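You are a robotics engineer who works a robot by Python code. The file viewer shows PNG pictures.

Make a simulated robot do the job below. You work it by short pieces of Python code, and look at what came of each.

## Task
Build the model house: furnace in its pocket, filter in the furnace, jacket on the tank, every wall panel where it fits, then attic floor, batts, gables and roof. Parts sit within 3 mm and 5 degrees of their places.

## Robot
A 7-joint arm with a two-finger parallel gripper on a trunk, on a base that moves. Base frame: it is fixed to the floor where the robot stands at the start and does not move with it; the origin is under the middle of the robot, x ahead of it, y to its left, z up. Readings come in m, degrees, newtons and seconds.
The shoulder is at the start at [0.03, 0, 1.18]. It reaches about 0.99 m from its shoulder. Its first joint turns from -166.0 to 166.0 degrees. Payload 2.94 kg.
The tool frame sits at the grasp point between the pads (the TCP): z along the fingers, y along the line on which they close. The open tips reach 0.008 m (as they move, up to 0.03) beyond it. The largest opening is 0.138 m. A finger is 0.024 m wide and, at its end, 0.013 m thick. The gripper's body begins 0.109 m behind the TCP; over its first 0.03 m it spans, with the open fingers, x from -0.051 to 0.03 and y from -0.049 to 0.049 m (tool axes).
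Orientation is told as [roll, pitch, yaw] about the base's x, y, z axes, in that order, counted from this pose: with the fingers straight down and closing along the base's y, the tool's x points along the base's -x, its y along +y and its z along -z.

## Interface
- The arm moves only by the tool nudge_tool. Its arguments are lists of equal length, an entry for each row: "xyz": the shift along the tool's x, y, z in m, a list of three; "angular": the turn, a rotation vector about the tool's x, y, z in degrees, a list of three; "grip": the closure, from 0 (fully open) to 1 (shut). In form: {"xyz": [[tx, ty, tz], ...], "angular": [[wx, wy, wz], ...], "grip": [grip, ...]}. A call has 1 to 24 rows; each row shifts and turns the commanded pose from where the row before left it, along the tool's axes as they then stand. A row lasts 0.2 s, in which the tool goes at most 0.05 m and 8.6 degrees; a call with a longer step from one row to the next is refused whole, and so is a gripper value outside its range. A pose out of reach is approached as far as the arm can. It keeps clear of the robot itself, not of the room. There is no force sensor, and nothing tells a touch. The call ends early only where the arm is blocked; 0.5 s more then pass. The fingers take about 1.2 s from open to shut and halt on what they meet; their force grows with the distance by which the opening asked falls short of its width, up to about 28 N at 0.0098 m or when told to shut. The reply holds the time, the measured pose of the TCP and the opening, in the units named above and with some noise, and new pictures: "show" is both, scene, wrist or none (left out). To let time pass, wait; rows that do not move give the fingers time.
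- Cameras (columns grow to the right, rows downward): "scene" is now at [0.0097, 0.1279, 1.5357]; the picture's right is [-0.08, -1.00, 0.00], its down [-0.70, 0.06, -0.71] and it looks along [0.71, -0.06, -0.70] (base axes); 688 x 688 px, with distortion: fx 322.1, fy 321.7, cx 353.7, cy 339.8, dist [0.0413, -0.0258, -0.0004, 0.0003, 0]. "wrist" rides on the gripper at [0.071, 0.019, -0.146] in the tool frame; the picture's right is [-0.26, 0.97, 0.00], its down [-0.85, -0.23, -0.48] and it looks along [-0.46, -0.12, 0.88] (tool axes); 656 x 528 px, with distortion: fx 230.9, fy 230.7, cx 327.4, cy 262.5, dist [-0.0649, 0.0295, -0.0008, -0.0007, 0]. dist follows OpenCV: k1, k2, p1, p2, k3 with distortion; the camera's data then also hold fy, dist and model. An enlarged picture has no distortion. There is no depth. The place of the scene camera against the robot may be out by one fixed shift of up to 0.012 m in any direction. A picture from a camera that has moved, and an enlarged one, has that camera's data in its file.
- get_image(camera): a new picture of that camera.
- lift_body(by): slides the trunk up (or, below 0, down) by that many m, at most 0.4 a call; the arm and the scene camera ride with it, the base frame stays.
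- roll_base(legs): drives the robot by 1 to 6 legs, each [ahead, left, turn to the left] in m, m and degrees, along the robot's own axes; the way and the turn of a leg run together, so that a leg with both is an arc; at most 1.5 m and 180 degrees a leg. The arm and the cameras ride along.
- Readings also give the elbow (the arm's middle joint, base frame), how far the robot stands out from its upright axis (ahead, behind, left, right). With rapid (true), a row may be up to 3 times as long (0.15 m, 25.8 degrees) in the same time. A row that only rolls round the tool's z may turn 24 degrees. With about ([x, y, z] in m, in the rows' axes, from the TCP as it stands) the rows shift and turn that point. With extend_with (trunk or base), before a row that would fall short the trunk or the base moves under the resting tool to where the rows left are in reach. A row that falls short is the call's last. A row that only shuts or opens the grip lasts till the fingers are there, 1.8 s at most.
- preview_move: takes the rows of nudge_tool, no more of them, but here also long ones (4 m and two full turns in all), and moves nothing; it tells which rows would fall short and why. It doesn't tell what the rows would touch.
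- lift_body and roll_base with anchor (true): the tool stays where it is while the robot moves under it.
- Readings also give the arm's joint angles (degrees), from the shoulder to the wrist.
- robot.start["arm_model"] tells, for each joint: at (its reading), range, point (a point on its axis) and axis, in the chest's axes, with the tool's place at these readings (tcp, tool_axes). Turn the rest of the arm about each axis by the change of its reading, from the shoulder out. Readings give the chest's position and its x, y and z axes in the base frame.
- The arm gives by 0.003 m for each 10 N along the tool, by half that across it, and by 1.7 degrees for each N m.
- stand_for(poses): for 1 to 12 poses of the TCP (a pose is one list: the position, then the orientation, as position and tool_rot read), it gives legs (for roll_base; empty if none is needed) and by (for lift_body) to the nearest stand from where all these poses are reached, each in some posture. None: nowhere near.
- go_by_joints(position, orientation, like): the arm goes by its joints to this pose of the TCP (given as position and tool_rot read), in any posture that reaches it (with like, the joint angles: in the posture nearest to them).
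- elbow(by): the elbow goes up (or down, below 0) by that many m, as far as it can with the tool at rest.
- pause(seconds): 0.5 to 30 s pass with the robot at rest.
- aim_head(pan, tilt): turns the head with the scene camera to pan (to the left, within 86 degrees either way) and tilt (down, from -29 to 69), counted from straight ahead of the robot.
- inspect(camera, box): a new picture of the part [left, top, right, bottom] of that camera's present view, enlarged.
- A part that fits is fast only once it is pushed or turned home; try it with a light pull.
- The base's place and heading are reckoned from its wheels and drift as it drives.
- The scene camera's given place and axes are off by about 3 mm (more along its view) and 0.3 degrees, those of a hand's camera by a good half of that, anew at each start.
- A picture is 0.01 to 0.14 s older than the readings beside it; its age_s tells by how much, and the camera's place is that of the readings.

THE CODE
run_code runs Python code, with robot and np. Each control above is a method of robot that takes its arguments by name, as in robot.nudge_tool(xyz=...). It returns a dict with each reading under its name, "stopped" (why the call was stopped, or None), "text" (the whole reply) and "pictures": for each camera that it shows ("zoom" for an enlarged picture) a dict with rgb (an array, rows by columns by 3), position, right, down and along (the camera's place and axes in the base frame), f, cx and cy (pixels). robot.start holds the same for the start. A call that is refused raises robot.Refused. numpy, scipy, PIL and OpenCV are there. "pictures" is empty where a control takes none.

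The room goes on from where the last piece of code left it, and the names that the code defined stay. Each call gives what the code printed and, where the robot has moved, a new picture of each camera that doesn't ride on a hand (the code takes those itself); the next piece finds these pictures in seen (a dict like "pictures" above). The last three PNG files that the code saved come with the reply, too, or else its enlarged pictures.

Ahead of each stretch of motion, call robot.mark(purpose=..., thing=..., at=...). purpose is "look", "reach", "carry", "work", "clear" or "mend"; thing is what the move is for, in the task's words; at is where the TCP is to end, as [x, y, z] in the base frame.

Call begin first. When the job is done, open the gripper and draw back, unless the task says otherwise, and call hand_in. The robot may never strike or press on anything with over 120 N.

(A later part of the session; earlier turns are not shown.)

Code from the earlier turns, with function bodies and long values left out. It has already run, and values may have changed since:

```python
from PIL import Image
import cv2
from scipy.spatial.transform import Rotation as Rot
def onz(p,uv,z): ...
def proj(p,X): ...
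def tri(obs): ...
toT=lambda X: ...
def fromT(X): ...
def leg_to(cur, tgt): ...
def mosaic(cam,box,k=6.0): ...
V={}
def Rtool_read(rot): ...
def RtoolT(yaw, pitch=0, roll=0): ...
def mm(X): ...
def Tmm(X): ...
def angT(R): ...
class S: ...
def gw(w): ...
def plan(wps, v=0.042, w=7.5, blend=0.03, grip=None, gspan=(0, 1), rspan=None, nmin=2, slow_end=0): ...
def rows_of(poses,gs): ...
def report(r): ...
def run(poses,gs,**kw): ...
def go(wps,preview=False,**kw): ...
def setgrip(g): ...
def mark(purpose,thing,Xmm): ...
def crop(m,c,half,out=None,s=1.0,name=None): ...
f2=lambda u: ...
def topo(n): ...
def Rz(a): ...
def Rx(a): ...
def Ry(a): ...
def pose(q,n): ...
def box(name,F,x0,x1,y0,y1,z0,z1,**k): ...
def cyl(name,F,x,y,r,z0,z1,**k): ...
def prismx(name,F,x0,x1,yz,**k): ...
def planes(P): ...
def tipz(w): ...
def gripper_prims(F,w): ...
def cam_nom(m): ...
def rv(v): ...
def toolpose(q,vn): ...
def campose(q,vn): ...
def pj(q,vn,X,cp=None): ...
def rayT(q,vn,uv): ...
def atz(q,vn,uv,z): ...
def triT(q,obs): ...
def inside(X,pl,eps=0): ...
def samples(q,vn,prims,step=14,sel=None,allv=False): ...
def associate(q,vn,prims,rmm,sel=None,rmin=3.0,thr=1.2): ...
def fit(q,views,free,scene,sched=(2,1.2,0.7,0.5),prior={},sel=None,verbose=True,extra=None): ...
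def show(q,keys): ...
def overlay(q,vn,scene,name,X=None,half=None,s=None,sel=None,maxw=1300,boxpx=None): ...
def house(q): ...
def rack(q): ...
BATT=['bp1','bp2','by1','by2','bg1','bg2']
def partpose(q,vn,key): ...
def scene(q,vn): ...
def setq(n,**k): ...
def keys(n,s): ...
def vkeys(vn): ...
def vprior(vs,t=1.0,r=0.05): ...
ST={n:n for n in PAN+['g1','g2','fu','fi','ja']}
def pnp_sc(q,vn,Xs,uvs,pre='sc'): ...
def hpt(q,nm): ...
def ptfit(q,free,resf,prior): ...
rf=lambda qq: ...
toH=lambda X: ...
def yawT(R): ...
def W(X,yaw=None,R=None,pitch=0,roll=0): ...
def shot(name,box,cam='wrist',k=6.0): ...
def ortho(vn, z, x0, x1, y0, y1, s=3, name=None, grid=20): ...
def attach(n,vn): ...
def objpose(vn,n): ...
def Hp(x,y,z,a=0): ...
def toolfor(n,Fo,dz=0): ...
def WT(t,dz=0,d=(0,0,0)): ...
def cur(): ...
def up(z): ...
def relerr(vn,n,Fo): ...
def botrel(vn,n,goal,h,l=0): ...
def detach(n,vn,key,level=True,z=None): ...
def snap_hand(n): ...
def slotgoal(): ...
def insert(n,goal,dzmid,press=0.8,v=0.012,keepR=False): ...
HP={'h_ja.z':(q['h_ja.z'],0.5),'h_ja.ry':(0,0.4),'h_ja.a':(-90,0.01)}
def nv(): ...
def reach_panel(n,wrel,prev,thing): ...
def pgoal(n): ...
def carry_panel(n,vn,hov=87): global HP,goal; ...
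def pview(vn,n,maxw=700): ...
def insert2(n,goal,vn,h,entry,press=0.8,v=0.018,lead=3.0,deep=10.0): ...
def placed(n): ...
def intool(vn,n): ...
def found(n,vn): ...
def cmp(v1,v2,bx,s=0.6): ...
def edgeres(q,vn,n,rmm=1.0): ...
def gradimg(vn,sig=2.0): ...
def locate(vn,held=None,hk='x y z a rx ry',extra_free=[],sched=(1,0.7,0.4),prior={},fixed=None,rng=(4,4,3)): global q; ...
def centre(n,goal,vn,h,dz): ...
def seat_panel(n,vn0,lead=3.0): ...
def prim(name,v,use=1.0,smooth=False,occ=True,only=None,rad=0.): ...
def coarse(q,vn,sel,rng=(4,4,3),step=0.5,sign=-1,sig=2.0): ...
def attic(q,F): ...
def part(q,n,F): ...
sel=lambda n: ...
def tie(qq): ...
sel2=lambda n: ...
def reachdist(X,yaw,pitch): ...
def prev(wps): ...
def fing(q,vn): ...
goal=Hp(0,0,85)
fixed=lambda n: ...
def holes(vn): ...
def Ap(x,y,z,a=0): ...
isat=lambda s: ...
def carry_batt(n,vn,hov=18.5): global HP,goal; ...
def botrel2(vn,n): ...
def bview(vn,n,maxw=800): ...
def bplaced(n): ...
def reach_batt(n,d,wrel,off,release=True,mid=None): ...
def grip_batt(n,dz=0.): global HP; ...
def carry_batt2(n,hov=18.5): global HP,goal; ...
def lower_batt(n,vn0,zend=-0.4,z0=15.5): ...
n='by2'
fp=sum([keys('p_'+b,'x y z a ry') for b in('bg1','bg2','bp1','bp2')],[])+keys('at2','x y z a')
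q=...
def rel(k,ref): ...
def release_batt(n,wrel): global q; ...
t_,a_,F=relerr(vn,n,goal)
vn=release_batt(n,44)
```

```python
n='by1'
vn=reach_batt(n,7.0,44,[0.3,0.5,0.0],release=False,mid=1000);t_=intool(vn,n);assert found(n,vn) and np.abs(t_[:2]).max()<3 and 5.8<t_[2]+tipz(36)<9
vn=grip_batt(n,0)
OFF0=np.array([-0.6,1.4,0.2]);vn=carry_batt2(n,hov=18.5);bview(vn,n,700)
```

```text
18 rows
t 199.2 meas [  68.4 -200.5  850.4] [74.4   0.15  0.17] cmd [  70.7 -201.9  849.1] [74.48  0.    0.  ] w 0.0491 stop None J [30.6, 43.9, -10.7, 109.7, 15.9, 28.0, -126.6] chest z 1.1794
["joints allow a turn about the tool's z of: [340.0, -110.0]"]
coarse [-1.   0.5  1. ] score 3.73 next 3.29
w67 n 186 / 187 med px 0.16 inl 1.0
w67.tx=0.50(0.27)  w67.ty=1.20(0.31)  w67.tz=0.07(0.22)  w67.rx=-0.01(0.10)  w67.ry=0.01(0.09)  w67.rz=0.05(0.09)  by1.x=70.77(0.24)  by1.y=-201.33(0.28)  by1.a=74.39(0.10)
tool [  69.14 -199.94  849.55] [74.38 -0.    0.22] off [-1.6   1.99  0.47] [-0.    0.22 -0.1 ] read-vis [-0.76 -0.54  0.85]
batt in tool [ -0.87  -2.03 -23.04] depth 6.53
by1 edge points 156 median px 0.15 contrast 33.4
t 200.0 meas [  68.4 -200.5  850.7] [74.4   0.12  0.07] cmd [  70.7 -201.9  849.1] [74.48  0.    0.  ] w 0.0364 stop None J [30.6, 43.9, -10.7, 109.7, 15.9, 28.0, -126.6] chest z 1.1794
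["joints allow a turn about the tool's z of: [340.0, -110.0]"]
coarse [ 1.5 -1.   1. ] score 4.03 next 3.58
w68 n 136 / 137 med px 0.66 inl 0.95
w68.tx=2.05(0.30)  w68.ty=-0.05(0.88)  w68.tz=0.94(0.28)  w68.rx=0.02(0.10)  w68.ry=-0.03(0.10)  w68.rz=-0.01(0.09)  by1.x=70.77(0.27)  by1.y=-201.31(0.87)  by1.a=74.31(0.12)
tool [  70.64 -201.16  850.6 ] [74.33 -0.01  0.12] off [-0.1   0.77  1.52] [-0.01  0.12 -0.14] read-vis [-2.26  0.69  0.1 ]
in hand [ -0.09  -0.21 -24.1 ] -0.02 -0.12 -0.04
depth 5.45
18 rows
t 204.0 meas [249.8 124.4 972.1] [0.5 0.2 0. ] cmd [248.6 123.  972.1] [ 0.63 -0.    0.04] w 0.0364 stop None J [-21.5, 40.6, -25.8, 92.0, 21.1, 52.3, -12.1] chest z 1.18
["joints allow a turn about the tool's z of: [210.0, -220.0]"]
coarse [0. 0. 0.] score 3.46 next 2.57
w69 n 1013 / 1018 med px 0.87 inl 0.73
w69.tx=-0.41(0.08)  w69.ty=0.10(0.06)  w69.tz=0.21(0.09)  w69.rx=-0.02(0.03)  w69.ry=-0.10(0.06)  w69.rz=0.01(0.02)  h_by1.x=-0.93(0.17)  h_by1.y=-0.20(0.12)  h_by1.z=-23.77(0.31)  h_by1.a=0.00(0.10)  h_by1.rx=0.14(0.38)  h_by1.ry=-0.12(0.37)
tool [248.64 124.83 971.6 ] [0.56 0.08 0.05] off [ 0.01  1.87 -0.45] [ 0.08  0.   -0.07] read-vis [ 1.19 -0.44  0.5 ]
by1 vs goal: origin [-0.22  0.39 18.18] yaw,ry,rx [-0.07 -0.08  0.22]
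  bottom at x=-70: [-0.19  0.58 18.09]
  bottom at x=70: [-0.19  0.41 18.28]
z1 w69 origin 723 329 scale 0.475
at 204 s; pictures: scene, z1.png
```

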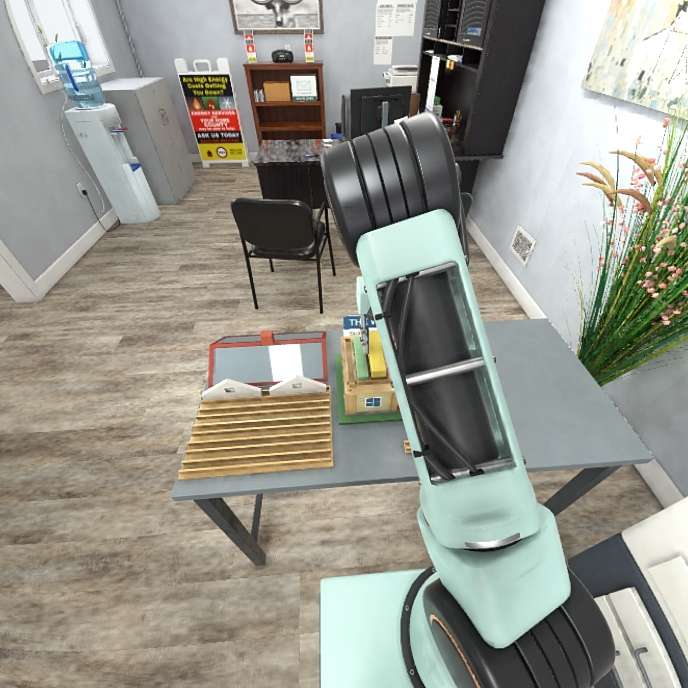

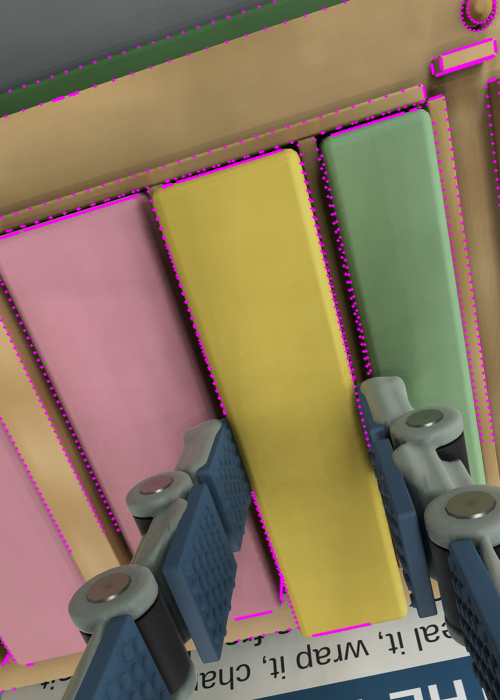

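```python
_attic0=attic
def attic(q,F):
    o=_attic0(q,F)
    for P in o:
        if P['name'] in('at.j','at.rim','at.beam','at.stop'):P['only']='nobot'
    return o
locate(vn,'h_'+n,prior=HP,fixed=isat);botrel2(vn,n)
t_,a_,F=relerr(vn,n,goal);assert np.abs(t_[:2]).max()<1
vn=lower_batt(n,vn,zend=5.8,z0=15.5)
t_,a_,F=relerr(vn,n,goal)
assert t_[2]<9 and abs(a_[1])<1 and found(n,vn)
vn=release_batt(n,44);bview(vn,n,600)
```

```text
coarse [-0.5 -0.5  0. ] score 3.31 next 2.52
w69 n 879 / 895 med px 0.78 inl 0.79
w69.tx=-0.30(0.08)  w69.ty=0.13(0.06)  w69.tz=0.29(0.08)  w69.rx=-0.01(0.03)  w69.ry=-0.07(0.06)  w69.rz=0.01(0.02)  h_by1.x=-0.93(0.17)  h_by1.y=-0.20(0.12)  h_by1.z=-23.77(0.31)  h_by1.a=0.00(0.10)  h_by1.rx=0.14(0.38)  h_by1.ry=-0.12(0.37)
tool [248.76 124.87 971.69] [0.56 0.09 0.08] off [ 0.13  1.9  -0.37] [ 0.09  0.03 -0.07] read-vis [ 1.08 -0.47  0.41]
by1 vs goal: origin [-0.12  0.43 18.27] yaw,ry,rx [-0.07 -0.05  0.23]
  bottom at x=-70: [-0.1   0.62 18.21]
  bottom at x=70: [-0.1   0.46 18.33]
by1 vs goal: origin [-0.12  0.43 18.27] yaw,ry,rx [-0.07 -0.05  0.23]
t 205.2 meas [247.2 124.4 960.7] [ 0.5  0.1 -0.1] cmd [248.7 122.4 959.6] [ 0.63 -0.    0.04] w 0.0364 stop None J [-21.2, 41.5, -25.3, 92.6, 21.5, 50.6, -12.5] chest z 1.1799
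["joints allow a turn about the tool's z of: [210.0, -220.0]"]
coarse [-1.  -0.5 -0.5] score 3.43 next 2.47
w70 n 885 / 892 med px 0.86 inl 0.8
w70.tx=-0.45(0.06)  w70.ty=-0.62(0.05)  w70.tz=-0.89(0.07)  w70.rx=0.07(0.03)  w70.ry=-0.03(0.05)  w70.rz=-0.01(0.02)  h_by1.x=-0.92(0.17)  h_by1.y=-0.17(0.12)  h_by1.z=-23.72(0.30)  h_by1.a=0.06(0.10)  h_by1.rx=0.16(0.38)  h_by1.ry=-0.10(0.36)
tool [247.71 124.6  959.47] [ 0.58  0.1  -0.09] off [-1.02  2.17 -0.12] [ 0.1  -0.13 -0.05] read-vis [-0.54 -0.17  1.23]
by1 vs goal: origin [-1.09  0.21  6.09] yaw,ry,rx [ 0.   -0.19  0.26]
  bottom at x=-70: [-1.01  0.33  5.86]
  bottom at x=70: [-1.01  0.34  6.33]
by1 vs goal: origin [-1.09  0.21  6.09] yaw,ry,rx [ 0.   -0.19  0.26]
by1 edge points 124 median px 0.3 contrast 38.6
t 205.7 meas [247.6 124.6 960.9] [0.5 0.1 0. ] cmd [248.7 122.4 959.6] [ 0.63 -0.    0.04] w 0.0444 stop None J [-21.1, 41.5, -25.3, 92.4, 21.5, 50.8, -12.4] chest z 1.18
["joints allow a turn about the tool's z of: [210.0, -220.0]"]
coarse [-0.5 -0.5 -0.5] score 3.18 next 2.49
w71 n 746 / 758 med px 0.84 inl 0.8
w71.tx=-0.44(0.07)  w71.ty=-0.62(0.05)  w71.tz=-0.81(0.08)  w71.rx=0.08(0.03)  w71.ry=-0.05(0.06)  w71.rz=-0.01(0.02)
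tool [248.11 124.84 959.73] [ 0.6   0.13 -0.01] off [-0.62  2.41  0.15] [ 0.13 -0.06 -0.04] read-vis [-0.55 -0.19  1.17]
w71 n 149 / 150 med px 0.12 inl 0.92
by1 vs goal: origin [-0.6   0.42 -0.09] yaw,ry,rx [-0.04 -0.29  0.  ]
  bottom at x=-70: [-0.46  0.46 -0.44]
  bottom at x=70: [-0.47  0.37  0.27]
by1 edge points 149 median px 0.12 contrast 37.9
z1 w71 origin 747 343 scale 0.418
at 206 s; pictures: scene, z1.png
```

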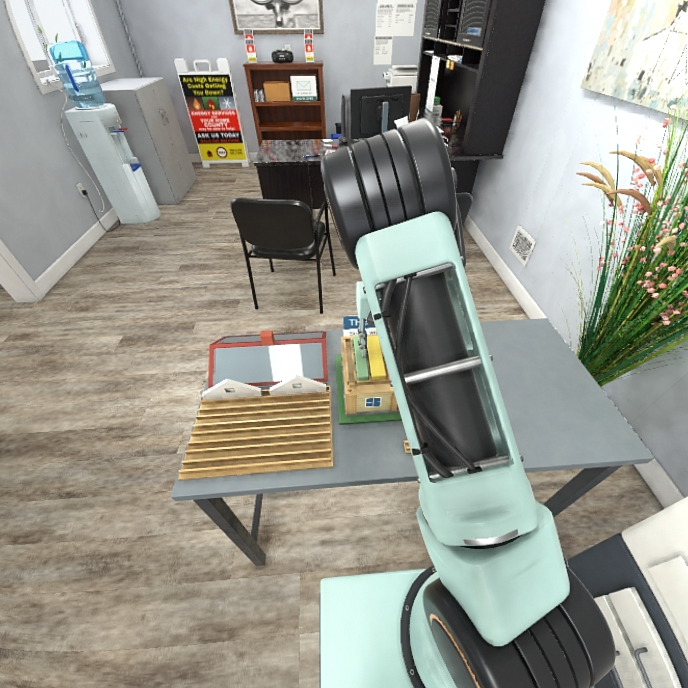

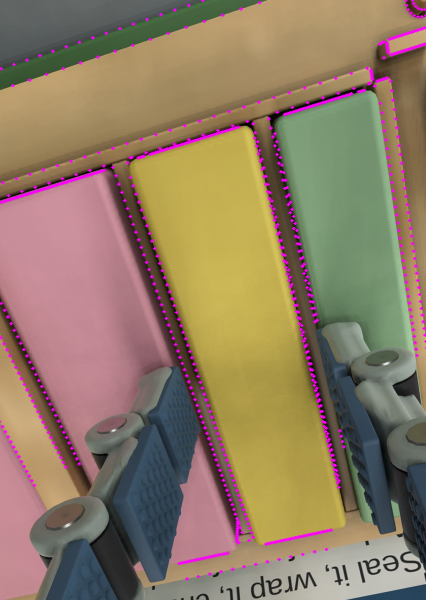

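```python
gv=['s2','w1','w17','w20','w26','w33','w39b','w43']
fg=keys('g1','x y a')+keys('g2','x y a')+keys('G','t l h0 h1')
q['g1.z']=q['g2.z']=q['R.z']
q=fit(q,gv,fg,scene,sched=(1.5,1,0.6,0.4),sel=lambda s:s in('g1','g2'));show(q,fg)
m=shot('s7',[195,315,340,410],'scene');Image.fromarray(cv2.resize(m['rgb'],None,fx=1.6,fy=1.6,interpolation=cv2.INTER_CUBIC)).save('z1.png')
Image.fromarray(cv2.resize(V['w1']['rgb'][1080:1640,1960:3020],None,fx=1.4,fy=1.4,interpolation=cv2.INTER_CUBIC)).save('z2.png')
Image.fromarray(cv2.resize(V['w20']['rgb'][:,:1400],None,fx=0.55,fy=0.55,interpolation=cv2.INTER_AREA)).save('z3.png')
```

```text
s2 n 103 / 114 med px 0.44 inl 0.85
w1 n 82 / 95 med px 0.23 inl 0.93
w17 n 123 / 127 med px 0.4 inl 0.84
w20 n 168 / 179 med px 0.39 inl 0.96
w26 n 186 / 227 med px 0.47 inl 0.97
w33 n 134 / 136 med px 0.25 inl 0.96
w39b n 218 / 297 med px 0.64 inl 0.9
w43 n 27 / 49 med px 2.32 inl 0.44
g1.x=227.19(0.06)  g1.y=330.89(0.06)  g1.a=0.55(0.04)  g2.x=226.10(0.10)  g2.y=504.60(0.16)  g2.a=0.61(0.10)  G.t=11.78(0.04)  G.l=149.79(0.12)  G.h0=29.87(0.14)  G.h1=79.55(0.14)
at 206 s; pictures: z1.png, z2.png, z3.png
```

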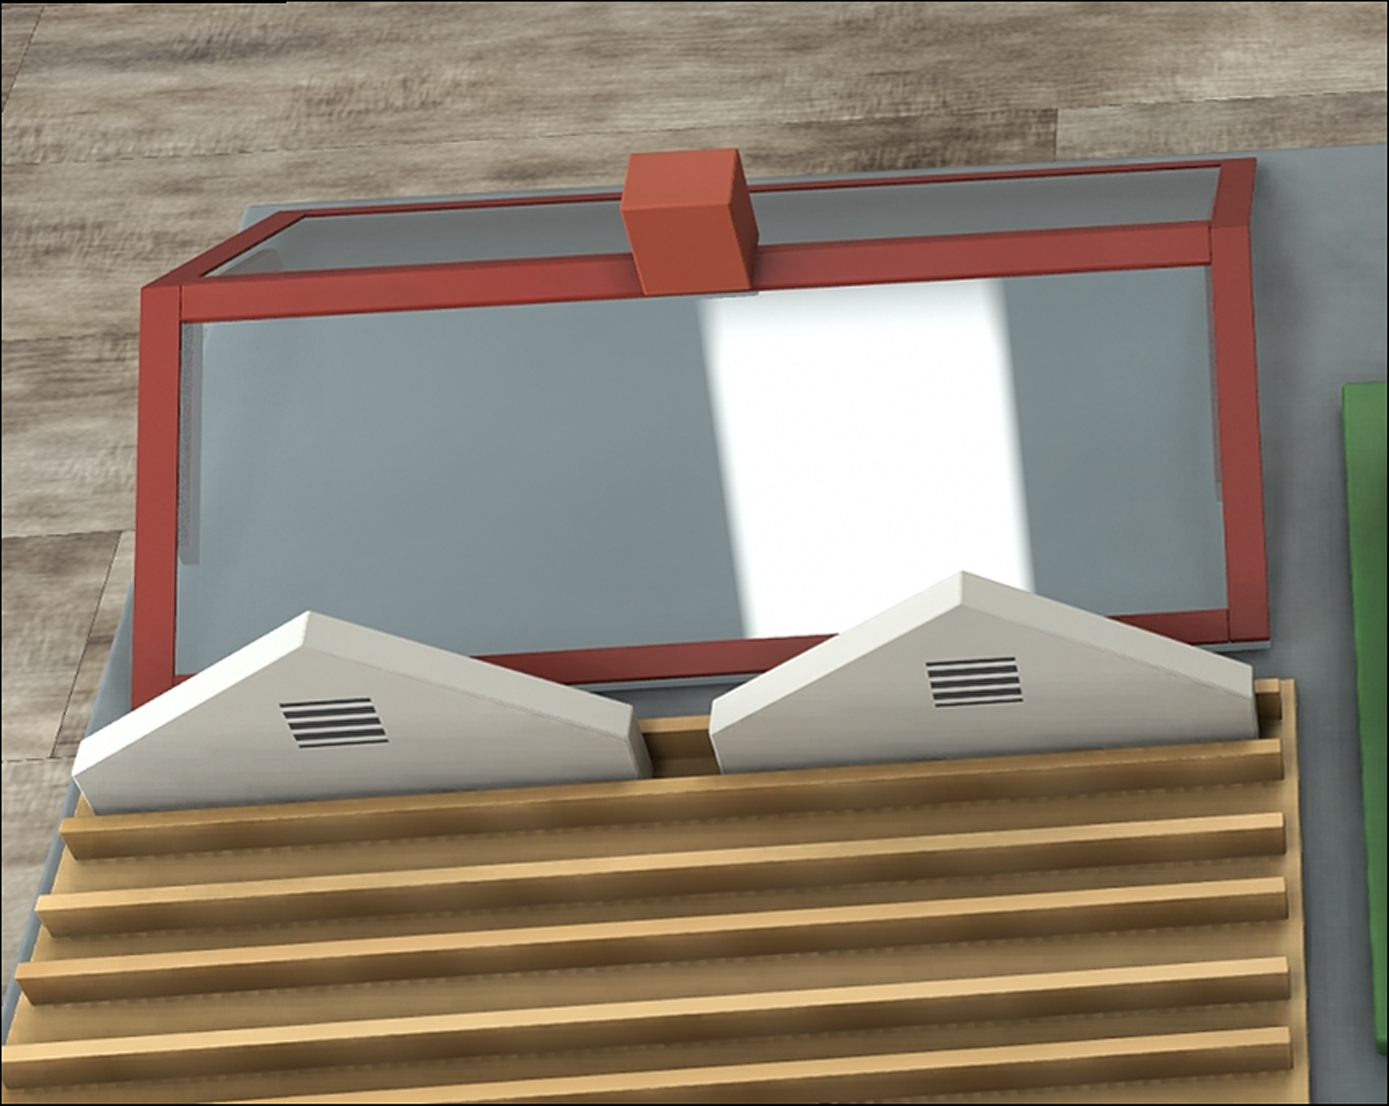

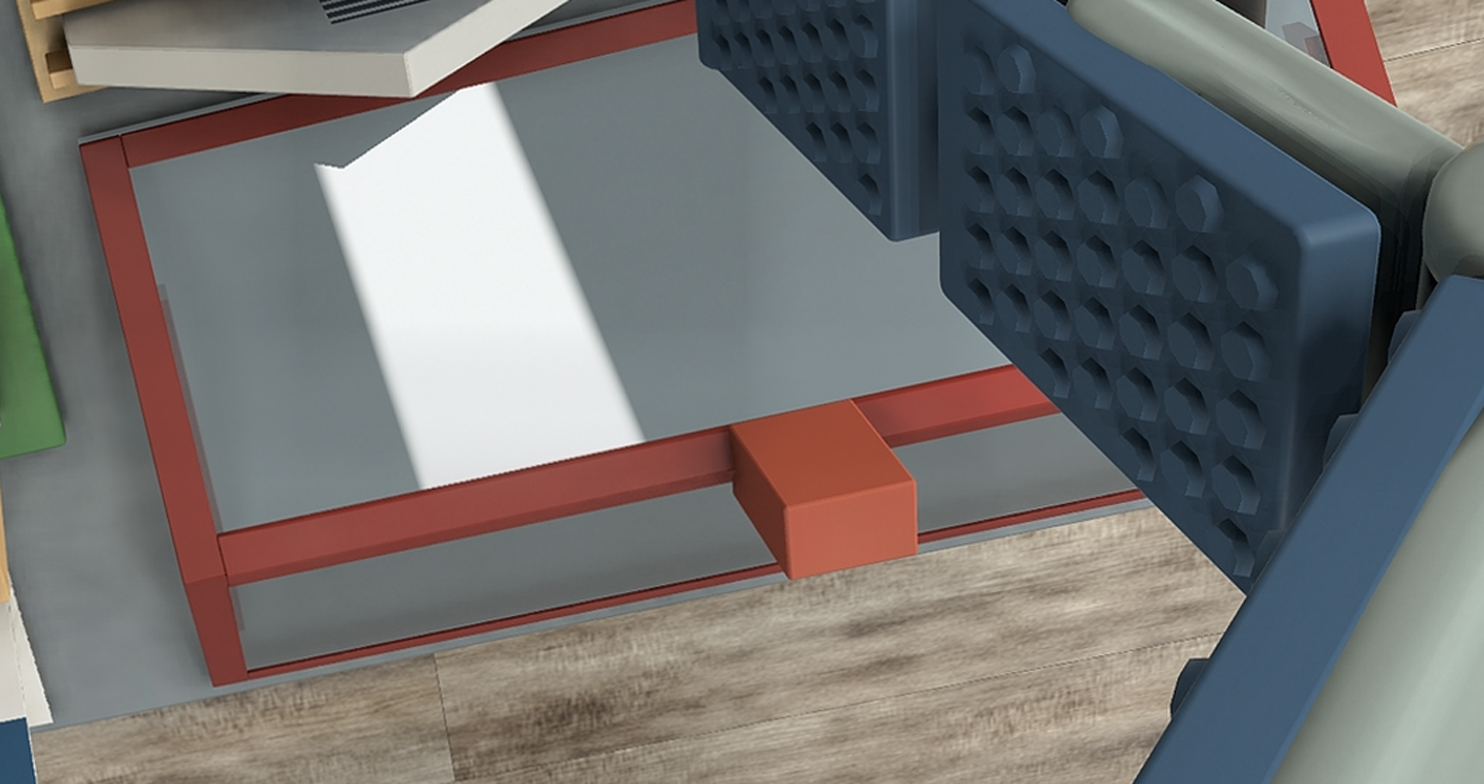

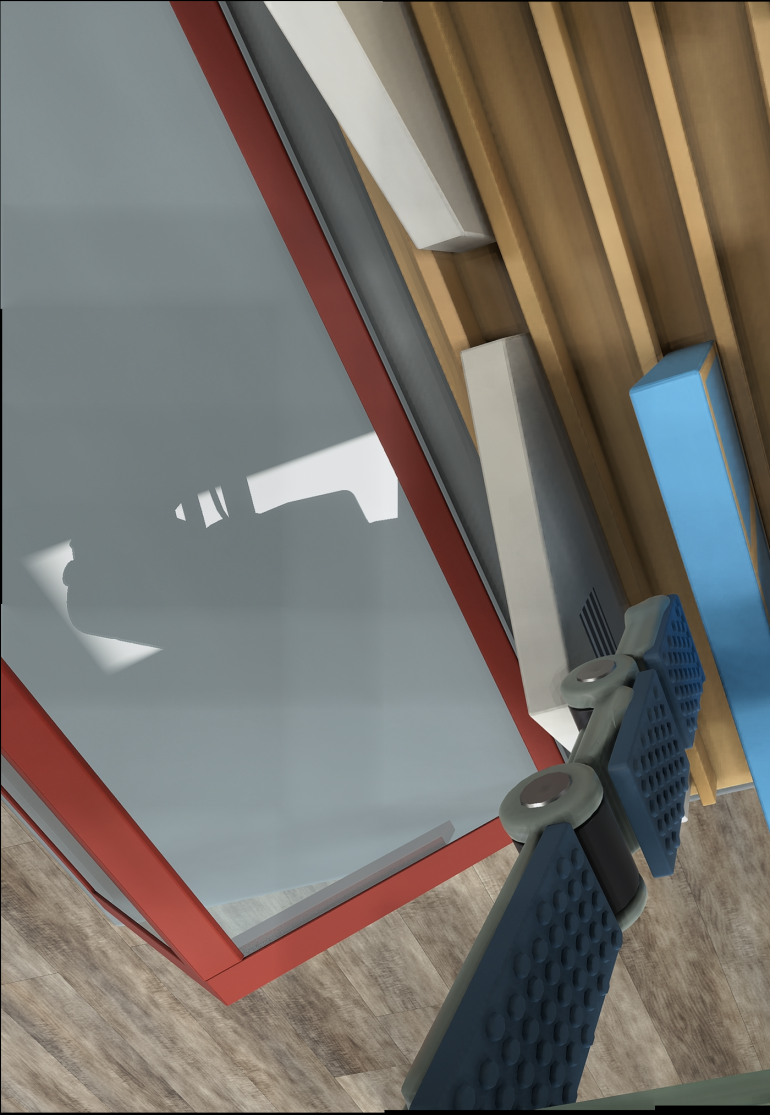

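```python
GY=dict(g1=-143,g2=143)
def reach_gable(n,zup,off):
    S.off=np.array(off,float);S.Roff=np.eye(3)
    g=np.array([q[n+'.x'],q[n+'.y'],q[n+'.z']+80-28+30]);ya=90+q['R.a'];mark('reach','gable',g)
    go([up(zup),W([g[0],g[1],985],ya),W(g,ya)],grip=gw(28),gspan=(0.25,0.7),blend=[0.02,0.04],slow_end=1)
    vn=nv();shot(vn,[0,20,560,385]);locate(vn,extra_free=keys(n,'x y a'),prior={n+'.x':(q[n+'.x'],1),n+'.y':(q[n+'.y'],1),n+'.a':(q[n+'.a'],1)})
    print('gable in tool',intool(vn,n).round(2));return vn
n='g1';vn=reach_gable(n,1005,[1.2,1.4,-0.3]);found(n,vn)
overlay(q,vn,scene,'z1',boxpx=(0,0,3000,2250),maxw=1300)
```

```text
18 rows
t 209.7 meas [226.  331.2 888.6] [90.3  0.1  0.1] cmd [226.  329.5 888.9] [90.55  0.    0.  ] w 0.028 stop None J [-27.5, 50.0, -4.2, 85.1, 4.9, 45.1, -68.7] chest z 1.1795
["joints allow a turn about the tool's z of: [280.0, -140.0]"]
coarse [-0.5 -0.5  0. ] score 3.27 next 2.86
w72 n 1651 / 1677 med px 0.3 inl 0.95
w72.tx=0.78(0.06)  w72.ty=-0.08(0.04)  w72.tz=0.25(0.07)  w72.rx=-0.07(0.03)  w72.ry=0.01(0.03)  w72.rz=-0.00(0.01)  g1.x=227.25(0.06)  g1.y=330.88(0.14)  g1.a=0.61(0.06)
tool [226.63 330.93 888.92] [90.45  0.08  0.07] off [0.64 1.43 0.01] [ 0.08  0.07 -0.1 ] read-vis [-0.61  0.22 -0.32]
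gable in tool [ -0.18  -0.73 -82.31]
g1 edge points 207 median px 0.21 contrast 23.0
z1 w72 origin 0 0 scale 0.433
at 210 s; pictures: scene, z1.png
```

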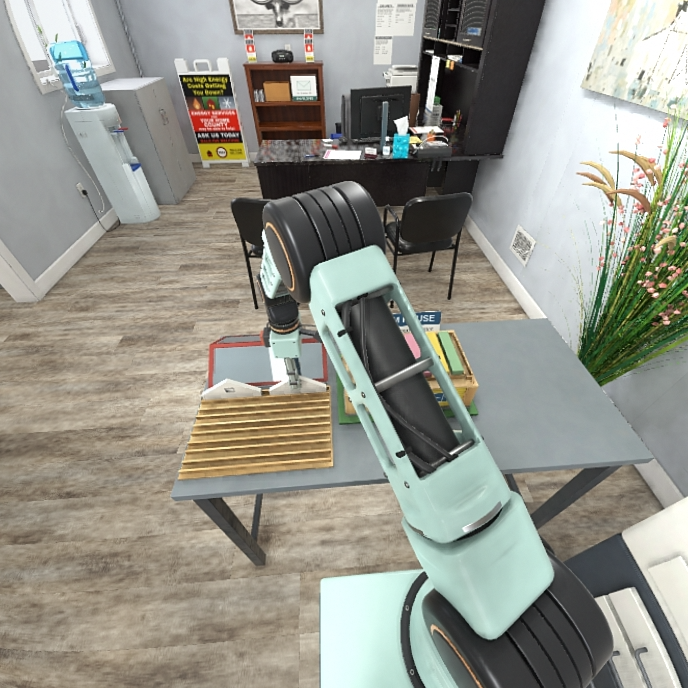

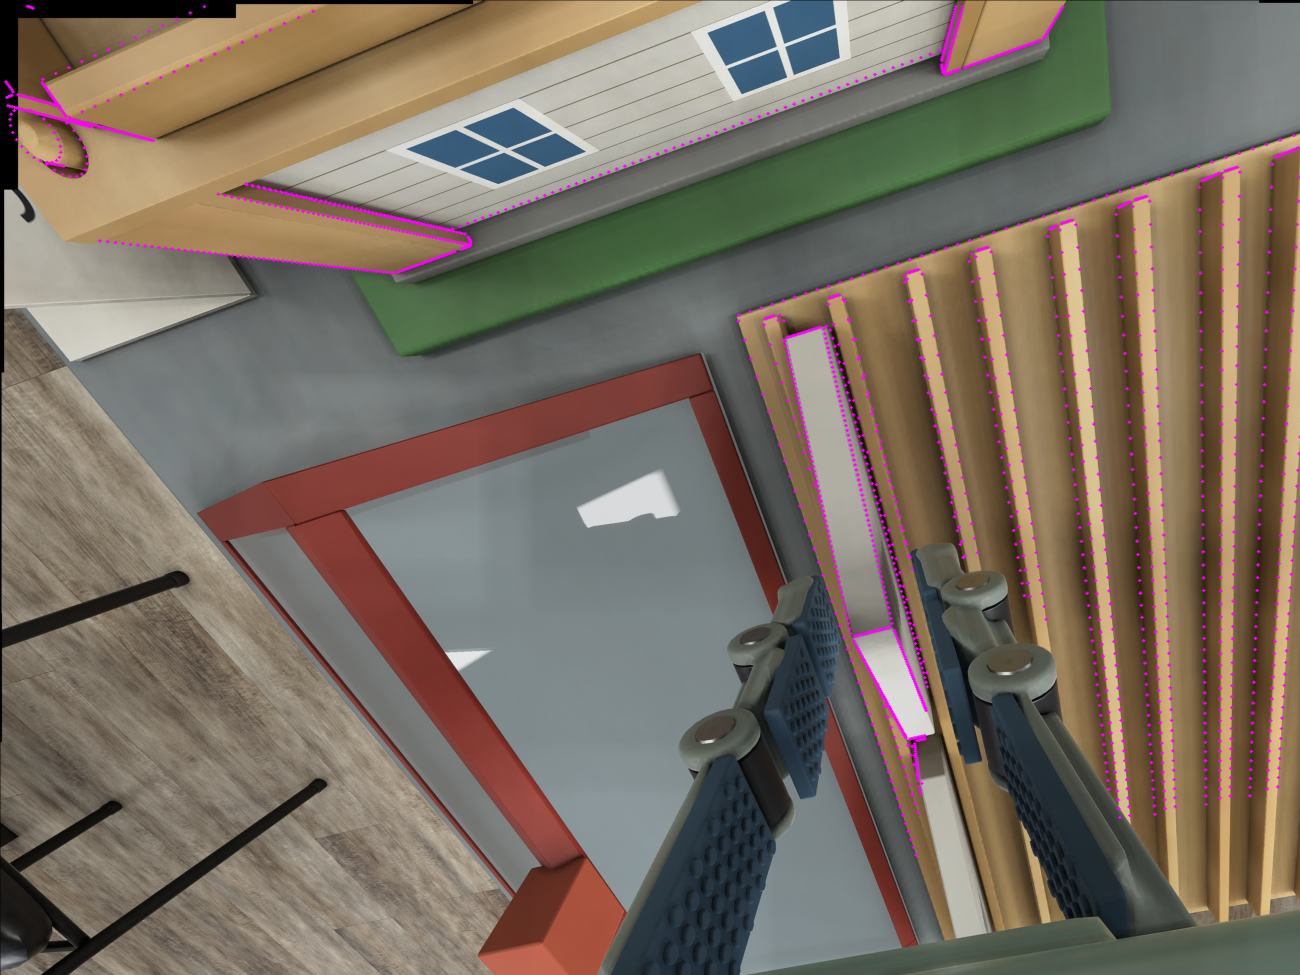

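```python
def carry_gable(n,vn,zc,hov=19):
    global HP,goal
    attach(n,vn);r=setgrip(1.0);assert 0.010<r['width']<0.014,r['width']
    HP=snap_hand(n);k='h_'+n;HP[k+'.z']=(q[k+'.z'],0.5);HP[k+'.x']=(q[k+'.x'],0.7);HP[k+'.rx']=(q[k+'.rx'],0.5);HP[k+'.y']=(-0.1,0.7)
    goal=Ap(0,GY[n],0,-90);t=toolfor(n,goal);mark('carry','gable',t[0])
    p0=up(zc);S.off=OFF0.copy();S.Roff=np.eye(3)
    go([p0,W([t[0][0],t[0][1],zc],R=t[1]),WT(t,hov)],blend=0.035,slow_end=1)
    vn=nv();shot(vn,[110,40,560,385]);locate(vn,k,prior=HP,fixed=lambda s:isat(s) or s in BATT);botrel(vn,n,goal,0,150)
    return vn
def gview(vn,n,maxw=900):
    F=objpose(vn,n)[0];uv=pj(q,vn,np.array([[x,y,z] for x in(-28,28) for y in(-95,95) for z in(-20,30)]+[[0,0,80]])@F[0].T+F[1]);H_,W_=V[vn]['rgb'].shape[:2]
    a=np.maximum(uv.min(0),0);b=np.minimum(uv.max(0),[W_,H_]);overlay(q,vn,scene,'z1',boxpx=(a[0],a[1],b[0],b[1]),maxw=maxw)
OFF0=np.array([-0.3,1.2,-0.2]);vn=carry_gable(n,vn,1052);gview(vn,n,1100)
```

```text
in hand [ -0.18  -0.73 -82.31] -89.84 -0.08 -0.07
t 210.4 meas [225.9 331.2 888.6] [90.3  0.1  0.1] cmd [226.  329.5 888.9] [90.55  0.    0.  ] w 0.0121 stop None J [-27.4, 50.0, -4.2, 85.1, 4.9, 45.1, -68.7] chest z 1.1795
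["joints allow a turn about the tool's z of: [280.0, -140.0]"]
20 rows
t 214.7 meas [ 250.5  -96.1 1006.2] [ 0.7  -0.19 -0.5 ] cmd [ 250.7  -96.8 1005.2] [ 0.63  0.   -0.08] w 0.0121 stop None J [1.9, 42.0, -26.6, 83.1, 20.2, 59.3, -33.1] chest z 1.1798
["joints allow a turn about the tool's z of: [230.0, -190.0]"]
coarse [-1.   0.5 -0.5] score 3.58 next 2.84
w73 n 1196 / 1268 med px 0.48 inl 0.91
w73.tx=-1.34(0.12)  w73.ty=1.03(0.09)  w73.tz=-0.58(0.14)  w73.rx=0.11(0.06)  w73.ry=-0.03(0.06)  w73.rz=-0.01(0.02)  h_g1.x=-0.20(0.24)  h_g1.y=-0.35(0.12)  h_g1.z=-82.23(0.43)  h_g1.a=-89.91(0.10)  h_g1.rx=-0.17(0.32)  h_g1.ry=-0.33(0.10)
tool [ 250.43  -95.46 1004.93] [ 0.71 -0.14 -0.21] off [-0.27  1.36 -0.23] [-0.14 -0.13  0.08] read-vis [ 0.02 -0.68  1.27]
g1 vs goal: origin [ 0.3   0.19 19.05] yaw,ry,rx [ 0.16 -0.47  0.04]
  bottom at y=-75: [ 0.51  0.19 18.99]
  bottom at y=75: [ 0.09  0.19 19.11]
z1 w73 origin 925 380 scale 0.837
at 215 s; pictures: scene, z1.png
```

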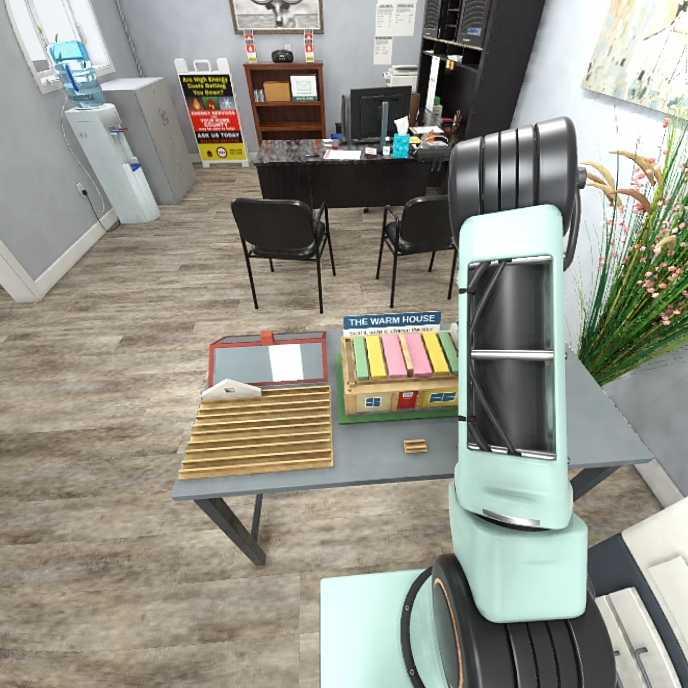

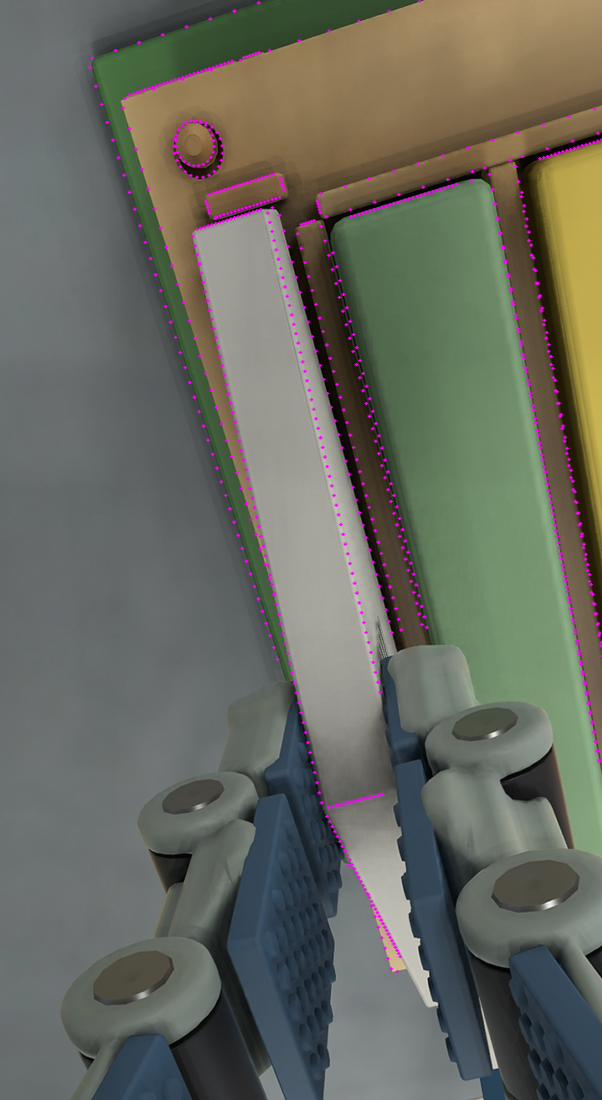

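```python
def seat_gable(n,vn0):
    insert2(n,goal,vn0,0,13,lead=2.5,v=0.008,press=0.6)
    vn=nv();shot(vn,[110,40,560,385]);locate(vn,fixed=lambda s:isat(s) or s in BATT);botrel(vn,n,goal,0,150);found(n,vn);gview(vn,n,700);return vn
S.off[0]-=0.2
vn=seat_gable(n,vn)
```

```text
t 216.0 meas [251.2 -96.4 987.4] [ 0.4  0.5 -0.1] cmd [250.8 -97.2 985.5] [ 0.47  0.47 -0.04] w 0.0121 stop None J [3.0, 43.6, -25.5, 83.4, 21.3, 57.8, -33.8] chest z 1.1799
["joints allow a turn about the tool's z of: [230.0, -190.0]"]
coarse [-0.5  0.   0.5] score 3.47 next 2.72
w74 n 1252 / 1294 med px 0.5 inl 0.93
w74.tx=-0.49(0.09)  w74.ty=0.63(0.07)  w74.tz=-0.29(0.13)  w74.rx=0.09(0.05)  w74.ry=0.01(0.05)  w74.rz=0.03(0.02)
tool [250.5  -95.75 985.94] [ 0.45  0.67 -0.16] off [-0.28  1.45  0.43] [ 0.19 -0.12 -0.02] read-vis [ 0.72 -0.68  1.46]
g1 vs goal: origin [-0.56  0.19  0.06] yaw,ry,rx [-0.1   0.33 -0.  ]
  bottom at y=-75: [-0.69  0.19  0.07]
  bottom at y=75: [-0.43  0.19  0.06]
g1 edge points 147 median px 0.54 contrast 14.1
z1 w74 origin 925 380 scale 0.533
at 216 s; pictures: scene, z1.png
```

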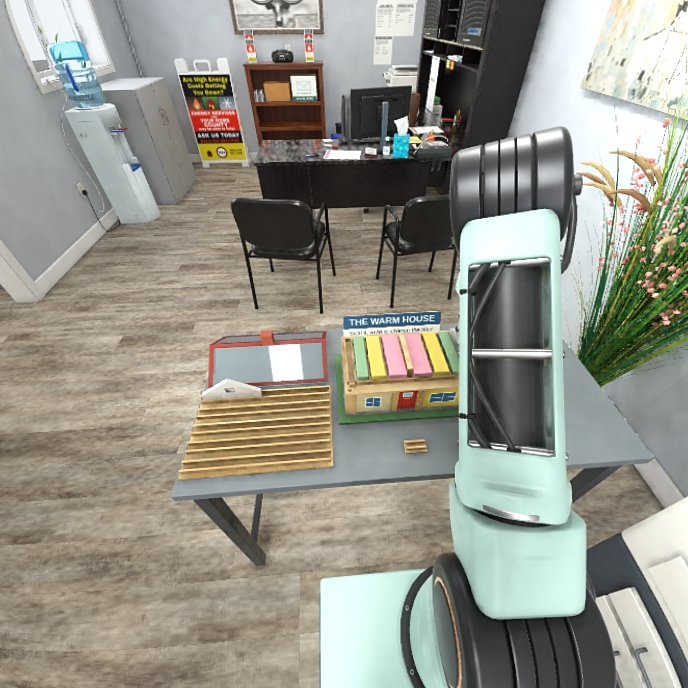

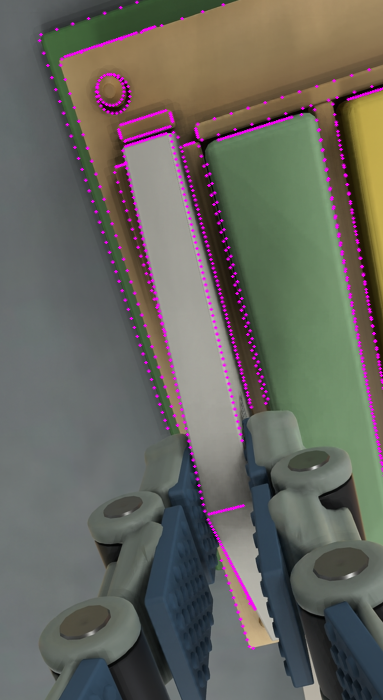

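```python
def gplaced(n):
    g=Ap(0,GY[n],0,-90);setq('p_'+n,x=g[1][0],y=g[1][1],z=g[1][2],a=q['at2.a']-90);ST[n]='p_'+n
gplaced('g1');c=cur();mark('clear','gable',[c[0],c[1],1048]);setgrip(gw(28))
n='g2';vn=reach_gable(n,1050,[1.4,0.8,-0.3]);assert found(n,vn) and np.abs(intool(vn,n)[:2]).max()<3
vroof=vn
m=shot('s8',[325,300,495,430],'scene');Image.fromarray(m['rgb']).save('z2.png')
OFF0=np.array([0.2,1.2,-0.2]);vn=carry_gable(n,vn,1040);gview(vn,n,800)
```

```text
t 216.6 meas [250.5 -97.1 986.6] [ 0.4  0.5 -0.1] cmd [250.8 -97.2 985.5] [ 0.47  0.47 -0.04] w 0.0281 stop None J [3.0, 43.7, -25.5, 83.4, 21.3, 57.7, -33.8] chest z 1.1798
["joints allow a turn about the tool's z of: [230.0, -190.0]"]
21 rows
t 221.3 meas [224.1 505.2 888.9] [90.4 -0.1 -0. ] cmd [224.7 503.8 888.9] [90.55  0.    0.  ] w 0.0281 stop None J [-39.5, 64.6, -1.9, 54.7, 1.9, 60.7, -52.2] chest z 1.1803
["joints allow a turn about the tool's z of: [240.0, -140.0]"]
coarse [-0.5  2.5  1. ] score 3.41 next 3.31
w75 n 1236 / 1254 med px 0.43 inl 0.97
w75.tx=-0.06(0.07)  w75.ty=3.36(0.27)  w75.tz=0.06(0.17)  w75.rx=-0.01(0.06)  w75.ry=-0.02(0.05)  w75.rz=-0.03(0.03)  g2.x=225.61(0.07)  g2.y=505.26(0.26)  g2.a=0.57(0.07)
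tool [225.29 507.69 888.8 ] [90.33 -0.12  0.05] off [ 0.6   3.89 -0.11] [-0.12  0.05 -0.21] read-vis [-1.18 -2.47  0.1 ]
gable in tool [ -2.26  -0.37 -82.19]
g2 edge points 211 median px 0.28 contrast 24.3
in hand [ -2.26  -0.37 -82.19] -89.77 0.12 -0.05
t 222.0 meas [225.1 504.2 889. ] [90.4  0.   0. ] cmd [224.7 503.8 888.9] [90.55  0.    0.  ] w 0.0119 stop None J [-39.5, 64.6, -1.9, 54.7, 1.9, 60.8, -52.2] chest z 1.1803
["joints allow a turn about the tool's z of: [240.0, -140.0]"]
19 rows
t 226.2 meas [ 248.8  189.6 1006.2] [ 0.8  0.  -0.1] cmd [ 249.4  189.2 1005. ] [ 0.63 -0.    0.12] w 0.0119 stop None J [-26.8, 38.4, -24.2, 88.7, 17.8, 56.7, -2.9] chest z 1.1803
["joints allow a turn about the tool's z of: [200.0, -220.0]"]
coarse [ 0.  -0.5  0. ] score 3.68 next 2.8
w76 n 1073 / 1075 med px 0.53 inl 0.82
w76.tx=0.72(0.12)  w76.ty=0.36(0.07)  w76.tz=-0.33(0.15)  w76.rx=-0.03(0.04)  w76.ry=-0.15(0.05)  w76.rz=0.07(0.02)  h_g2.x=-2.16(0.23)  h_g2.y=-0.23(0.12)  h_g2.z=-82.33(0.42)  h_g2.a=-89.84(0.10)  h_g2.rx=0.12(0.29)  h_g2.ry=-0.31(0.10)
tool [ 248.54  189.92 1004.94] [ 0.8   0.15 -0.  ] off [-0.89  0.73 -0.1 ] [ 0.15 -0.12  0.17] read-vis [ 0.29 -0.36  1.26]
g2 vs goal: origin [ 0.38 -0.82 18.96] yaw,ry,rx [ 0.33 -0.16  0.13]
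  bottom at y=-75: [ 0.81 -0.82 18.79]
  bottom at y=75: [-0.04 -0.82 19.13]
z1 w76 origin 919 359 scale 0.603
at 226 s; pictures: scene, z2.png, z1.png
```

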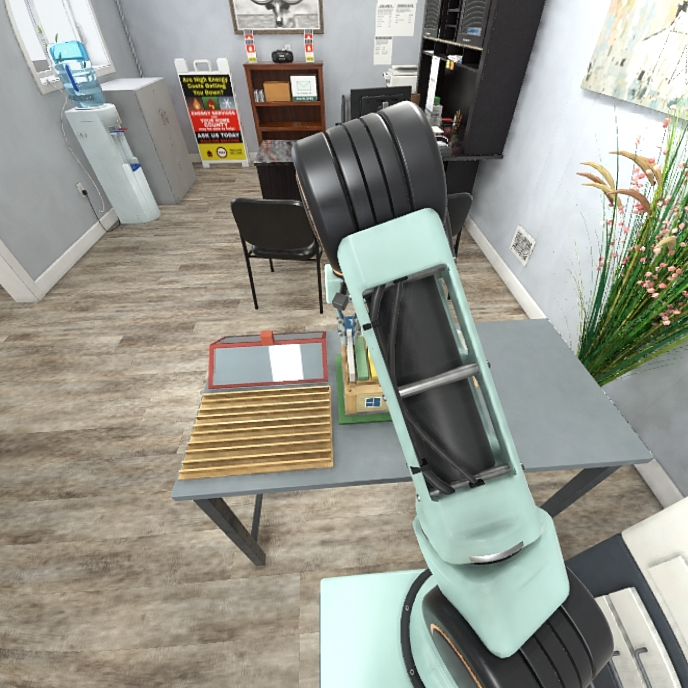

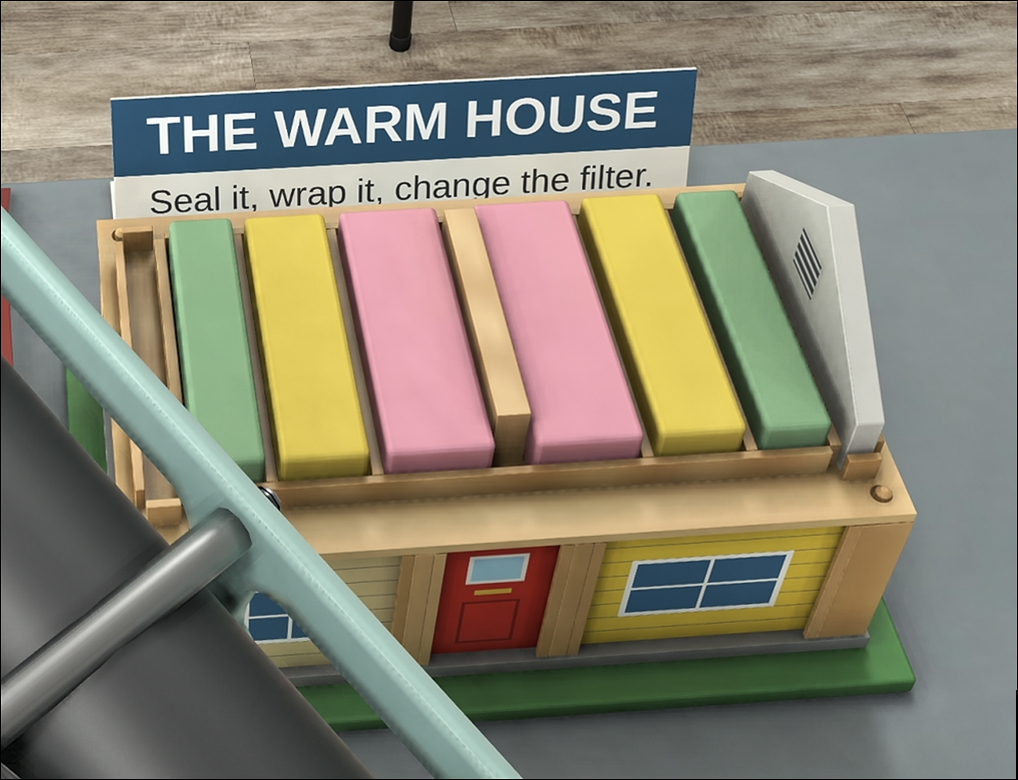

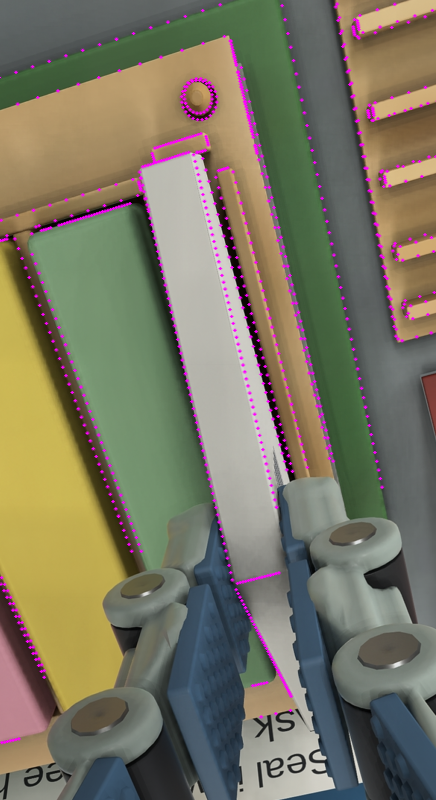

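```python
vn=seat_gable(n,vn)
```

```text
t 227.5 meas [249.2 190.9 986.6] [0.3 0.1 0.1] cmd [250.4 189.3 985.5] [0.31 0.16 0.25] w 0.0119 stop None J [-26.4, 40.2, -23.6, 88.9, 18.5, 54.9, -2.8] chest z 1.1803
["joints allow a turn about the tool's z of: [200.0, -220.0]"]
coarse [-0.5  0.   1. ] score 3.63 next 2.85
w77 n 1082 / 1091 med px 0.69 inl 0.77
w77.tx=-1.27(0.09)  w77.ty=0.17(0.06)  w77.tz=0.10(0.14)  w77.rx=0.02(0.04)  w77.ry=-0.06(0.05)  w77.rz=0.15(0.02)
tool [249.79 191.02 987.13] [0.32 0.17 0.11] off [-0.64  1.68  1.66] [ 0.01 -0.14  0.01] read-vis [-0.55 -0.16 -0.53]
g2 vs goal: origin [-0.75  0.28  1.15] yaw,ry,rx [-0.16 -0.14  0.01]
  bottom at y=-75: [-0.96  0.28  1.14]
  bottom at y=75: [-0.55  0.28  1.17]
g2 edge points 121 median px 0.19 contrast 36.5
z1 w77 origin 919 359 scale 0.527
at 228 s; pictures: scene, z1.png
```

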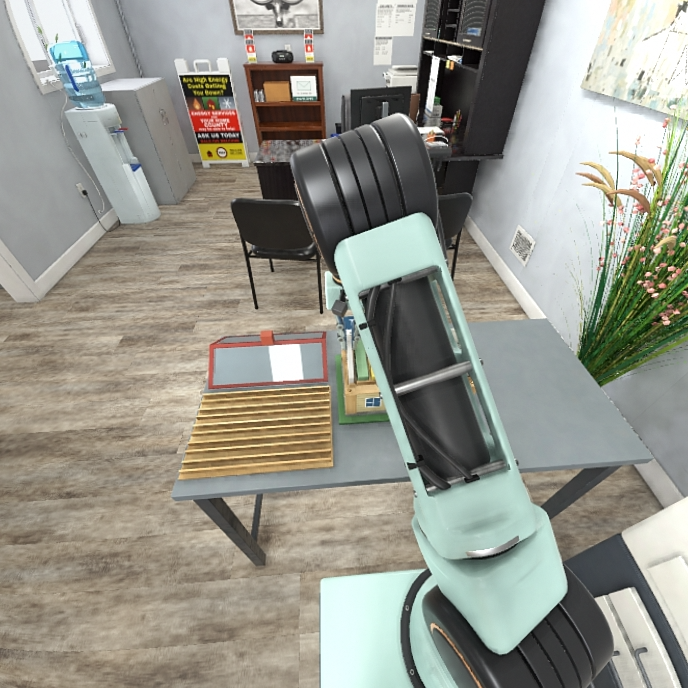

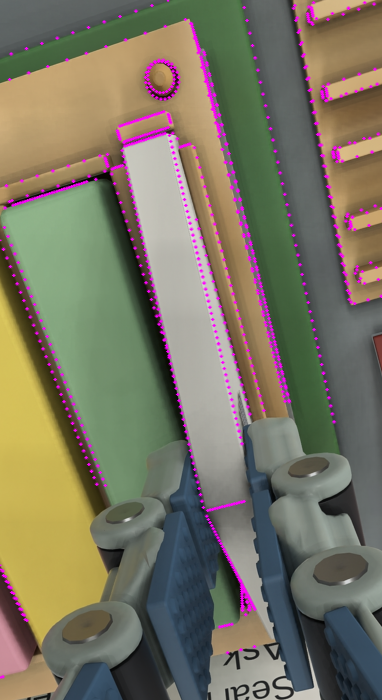

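```python
s7=lambda u:('s7',np.array(u)/1.6);w1c=lambda u:('w1',np.array(u)/1.4+[1960,1080]);w72=lambda u:('w72',np.array(u)/(1300/3000));w20=lambda u:('w20',np.array(u)/0.55);w39=lambda u:('w39b',np.array(u)/0.4)
for nm,o in dict(ridgeR=[s7((1249,223)),w72((266,482)),w1c((184,585))],eaveFR=[s7((1270,640)),w72((701,353)),w1c((80,142))],eaveBR=[s7((1256,158)),w72((198,514)),w1c((215,686))],ridgeL=[s7((142,288)),w20((226,1004)),w39((252,912))],
 chFR=[s7((729,205)),w1c((786,505))],chFL=[s7((621,209)),w1c((915,482))],chBR=[s7((738,148)),w1c((792,579))],chBL=[s7((628,153)),w1c((917,553))],chbaseR=[s7((751,289)),w72((584,856)),w1c((731,426))],
 innerFR=[s7((1228,608)),w72((690,398)),w1c((129,168))],innerTR=[s7((1211,264)),w72((346,511)),w1c((218,535))],stripL=[s7((199,563)),w20((450,821)),w39((429,781))],stripR=[s7((1217,501)),w72((589,436)),w1c((163,285))]).items():
    X,e=triT(q,o);print(nm,X.round(1),e)
m=shot('s9',[195,315,340,410],'scene')
a=cv2.resize(m['rgb'][140:480,40:240],None,fx=3,fy=3,interpolation=cv2.INTER_CUBIC);b=cv2.resize(m['rgb'][90:430,650:850],None,fx=3,fy=3,interpolation=cv2.INTER_CUBIC)
Image.fromarray(np.hstack([a,b])).save('z1.png')
im=V['w75']['rgb'];print(im.shape);Image.fromarray(cv2.resize(im[1200:2250,500:2000],None,fx=0.9,fy=0.9,interpolation=cv2.INTER_AREA)).save('z2.png')
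```

```text
ridgeR [375.  253.5 871. ] [0.59, 0.49, 0.13]
eaveFR [266.9 252.6 804.5] [0.49, 0.05, 0.46]
eaveBR [476.7 254.7 803.7] [0.53, 0.42, 0.23]
ridgeL [368.  582.3 874.6] [0.18, 0.26, 0.19]
chFR [355.8 402.  908.6] [0.35, 0.35]
chFL [357.9 433.5 907.1] [0.35, 0.35]
chBR [376.6 401.2 912. ] [0.52, 0.52]
chBL [381.1 434.2 907.3] [0.12, 0.12]
chbaseR [359.2 402.9 870.3] [0.55, 0.11, 0.52]
innerFR [274.1 264.5 812. ] [0.48, 0.29, 0.3]
innerTR [366.  265.8 863.6] [0.44, 0.49, 0.06]
stripL [305.4 567.9 820.8] [0.67, 0.2, 0.66]
stripR [310.2 266.8 818.5] [0.07, 0.15, 0.13]
(2274, 3463, 3)
at 228 s; pictures: z1.png, z2.png
```

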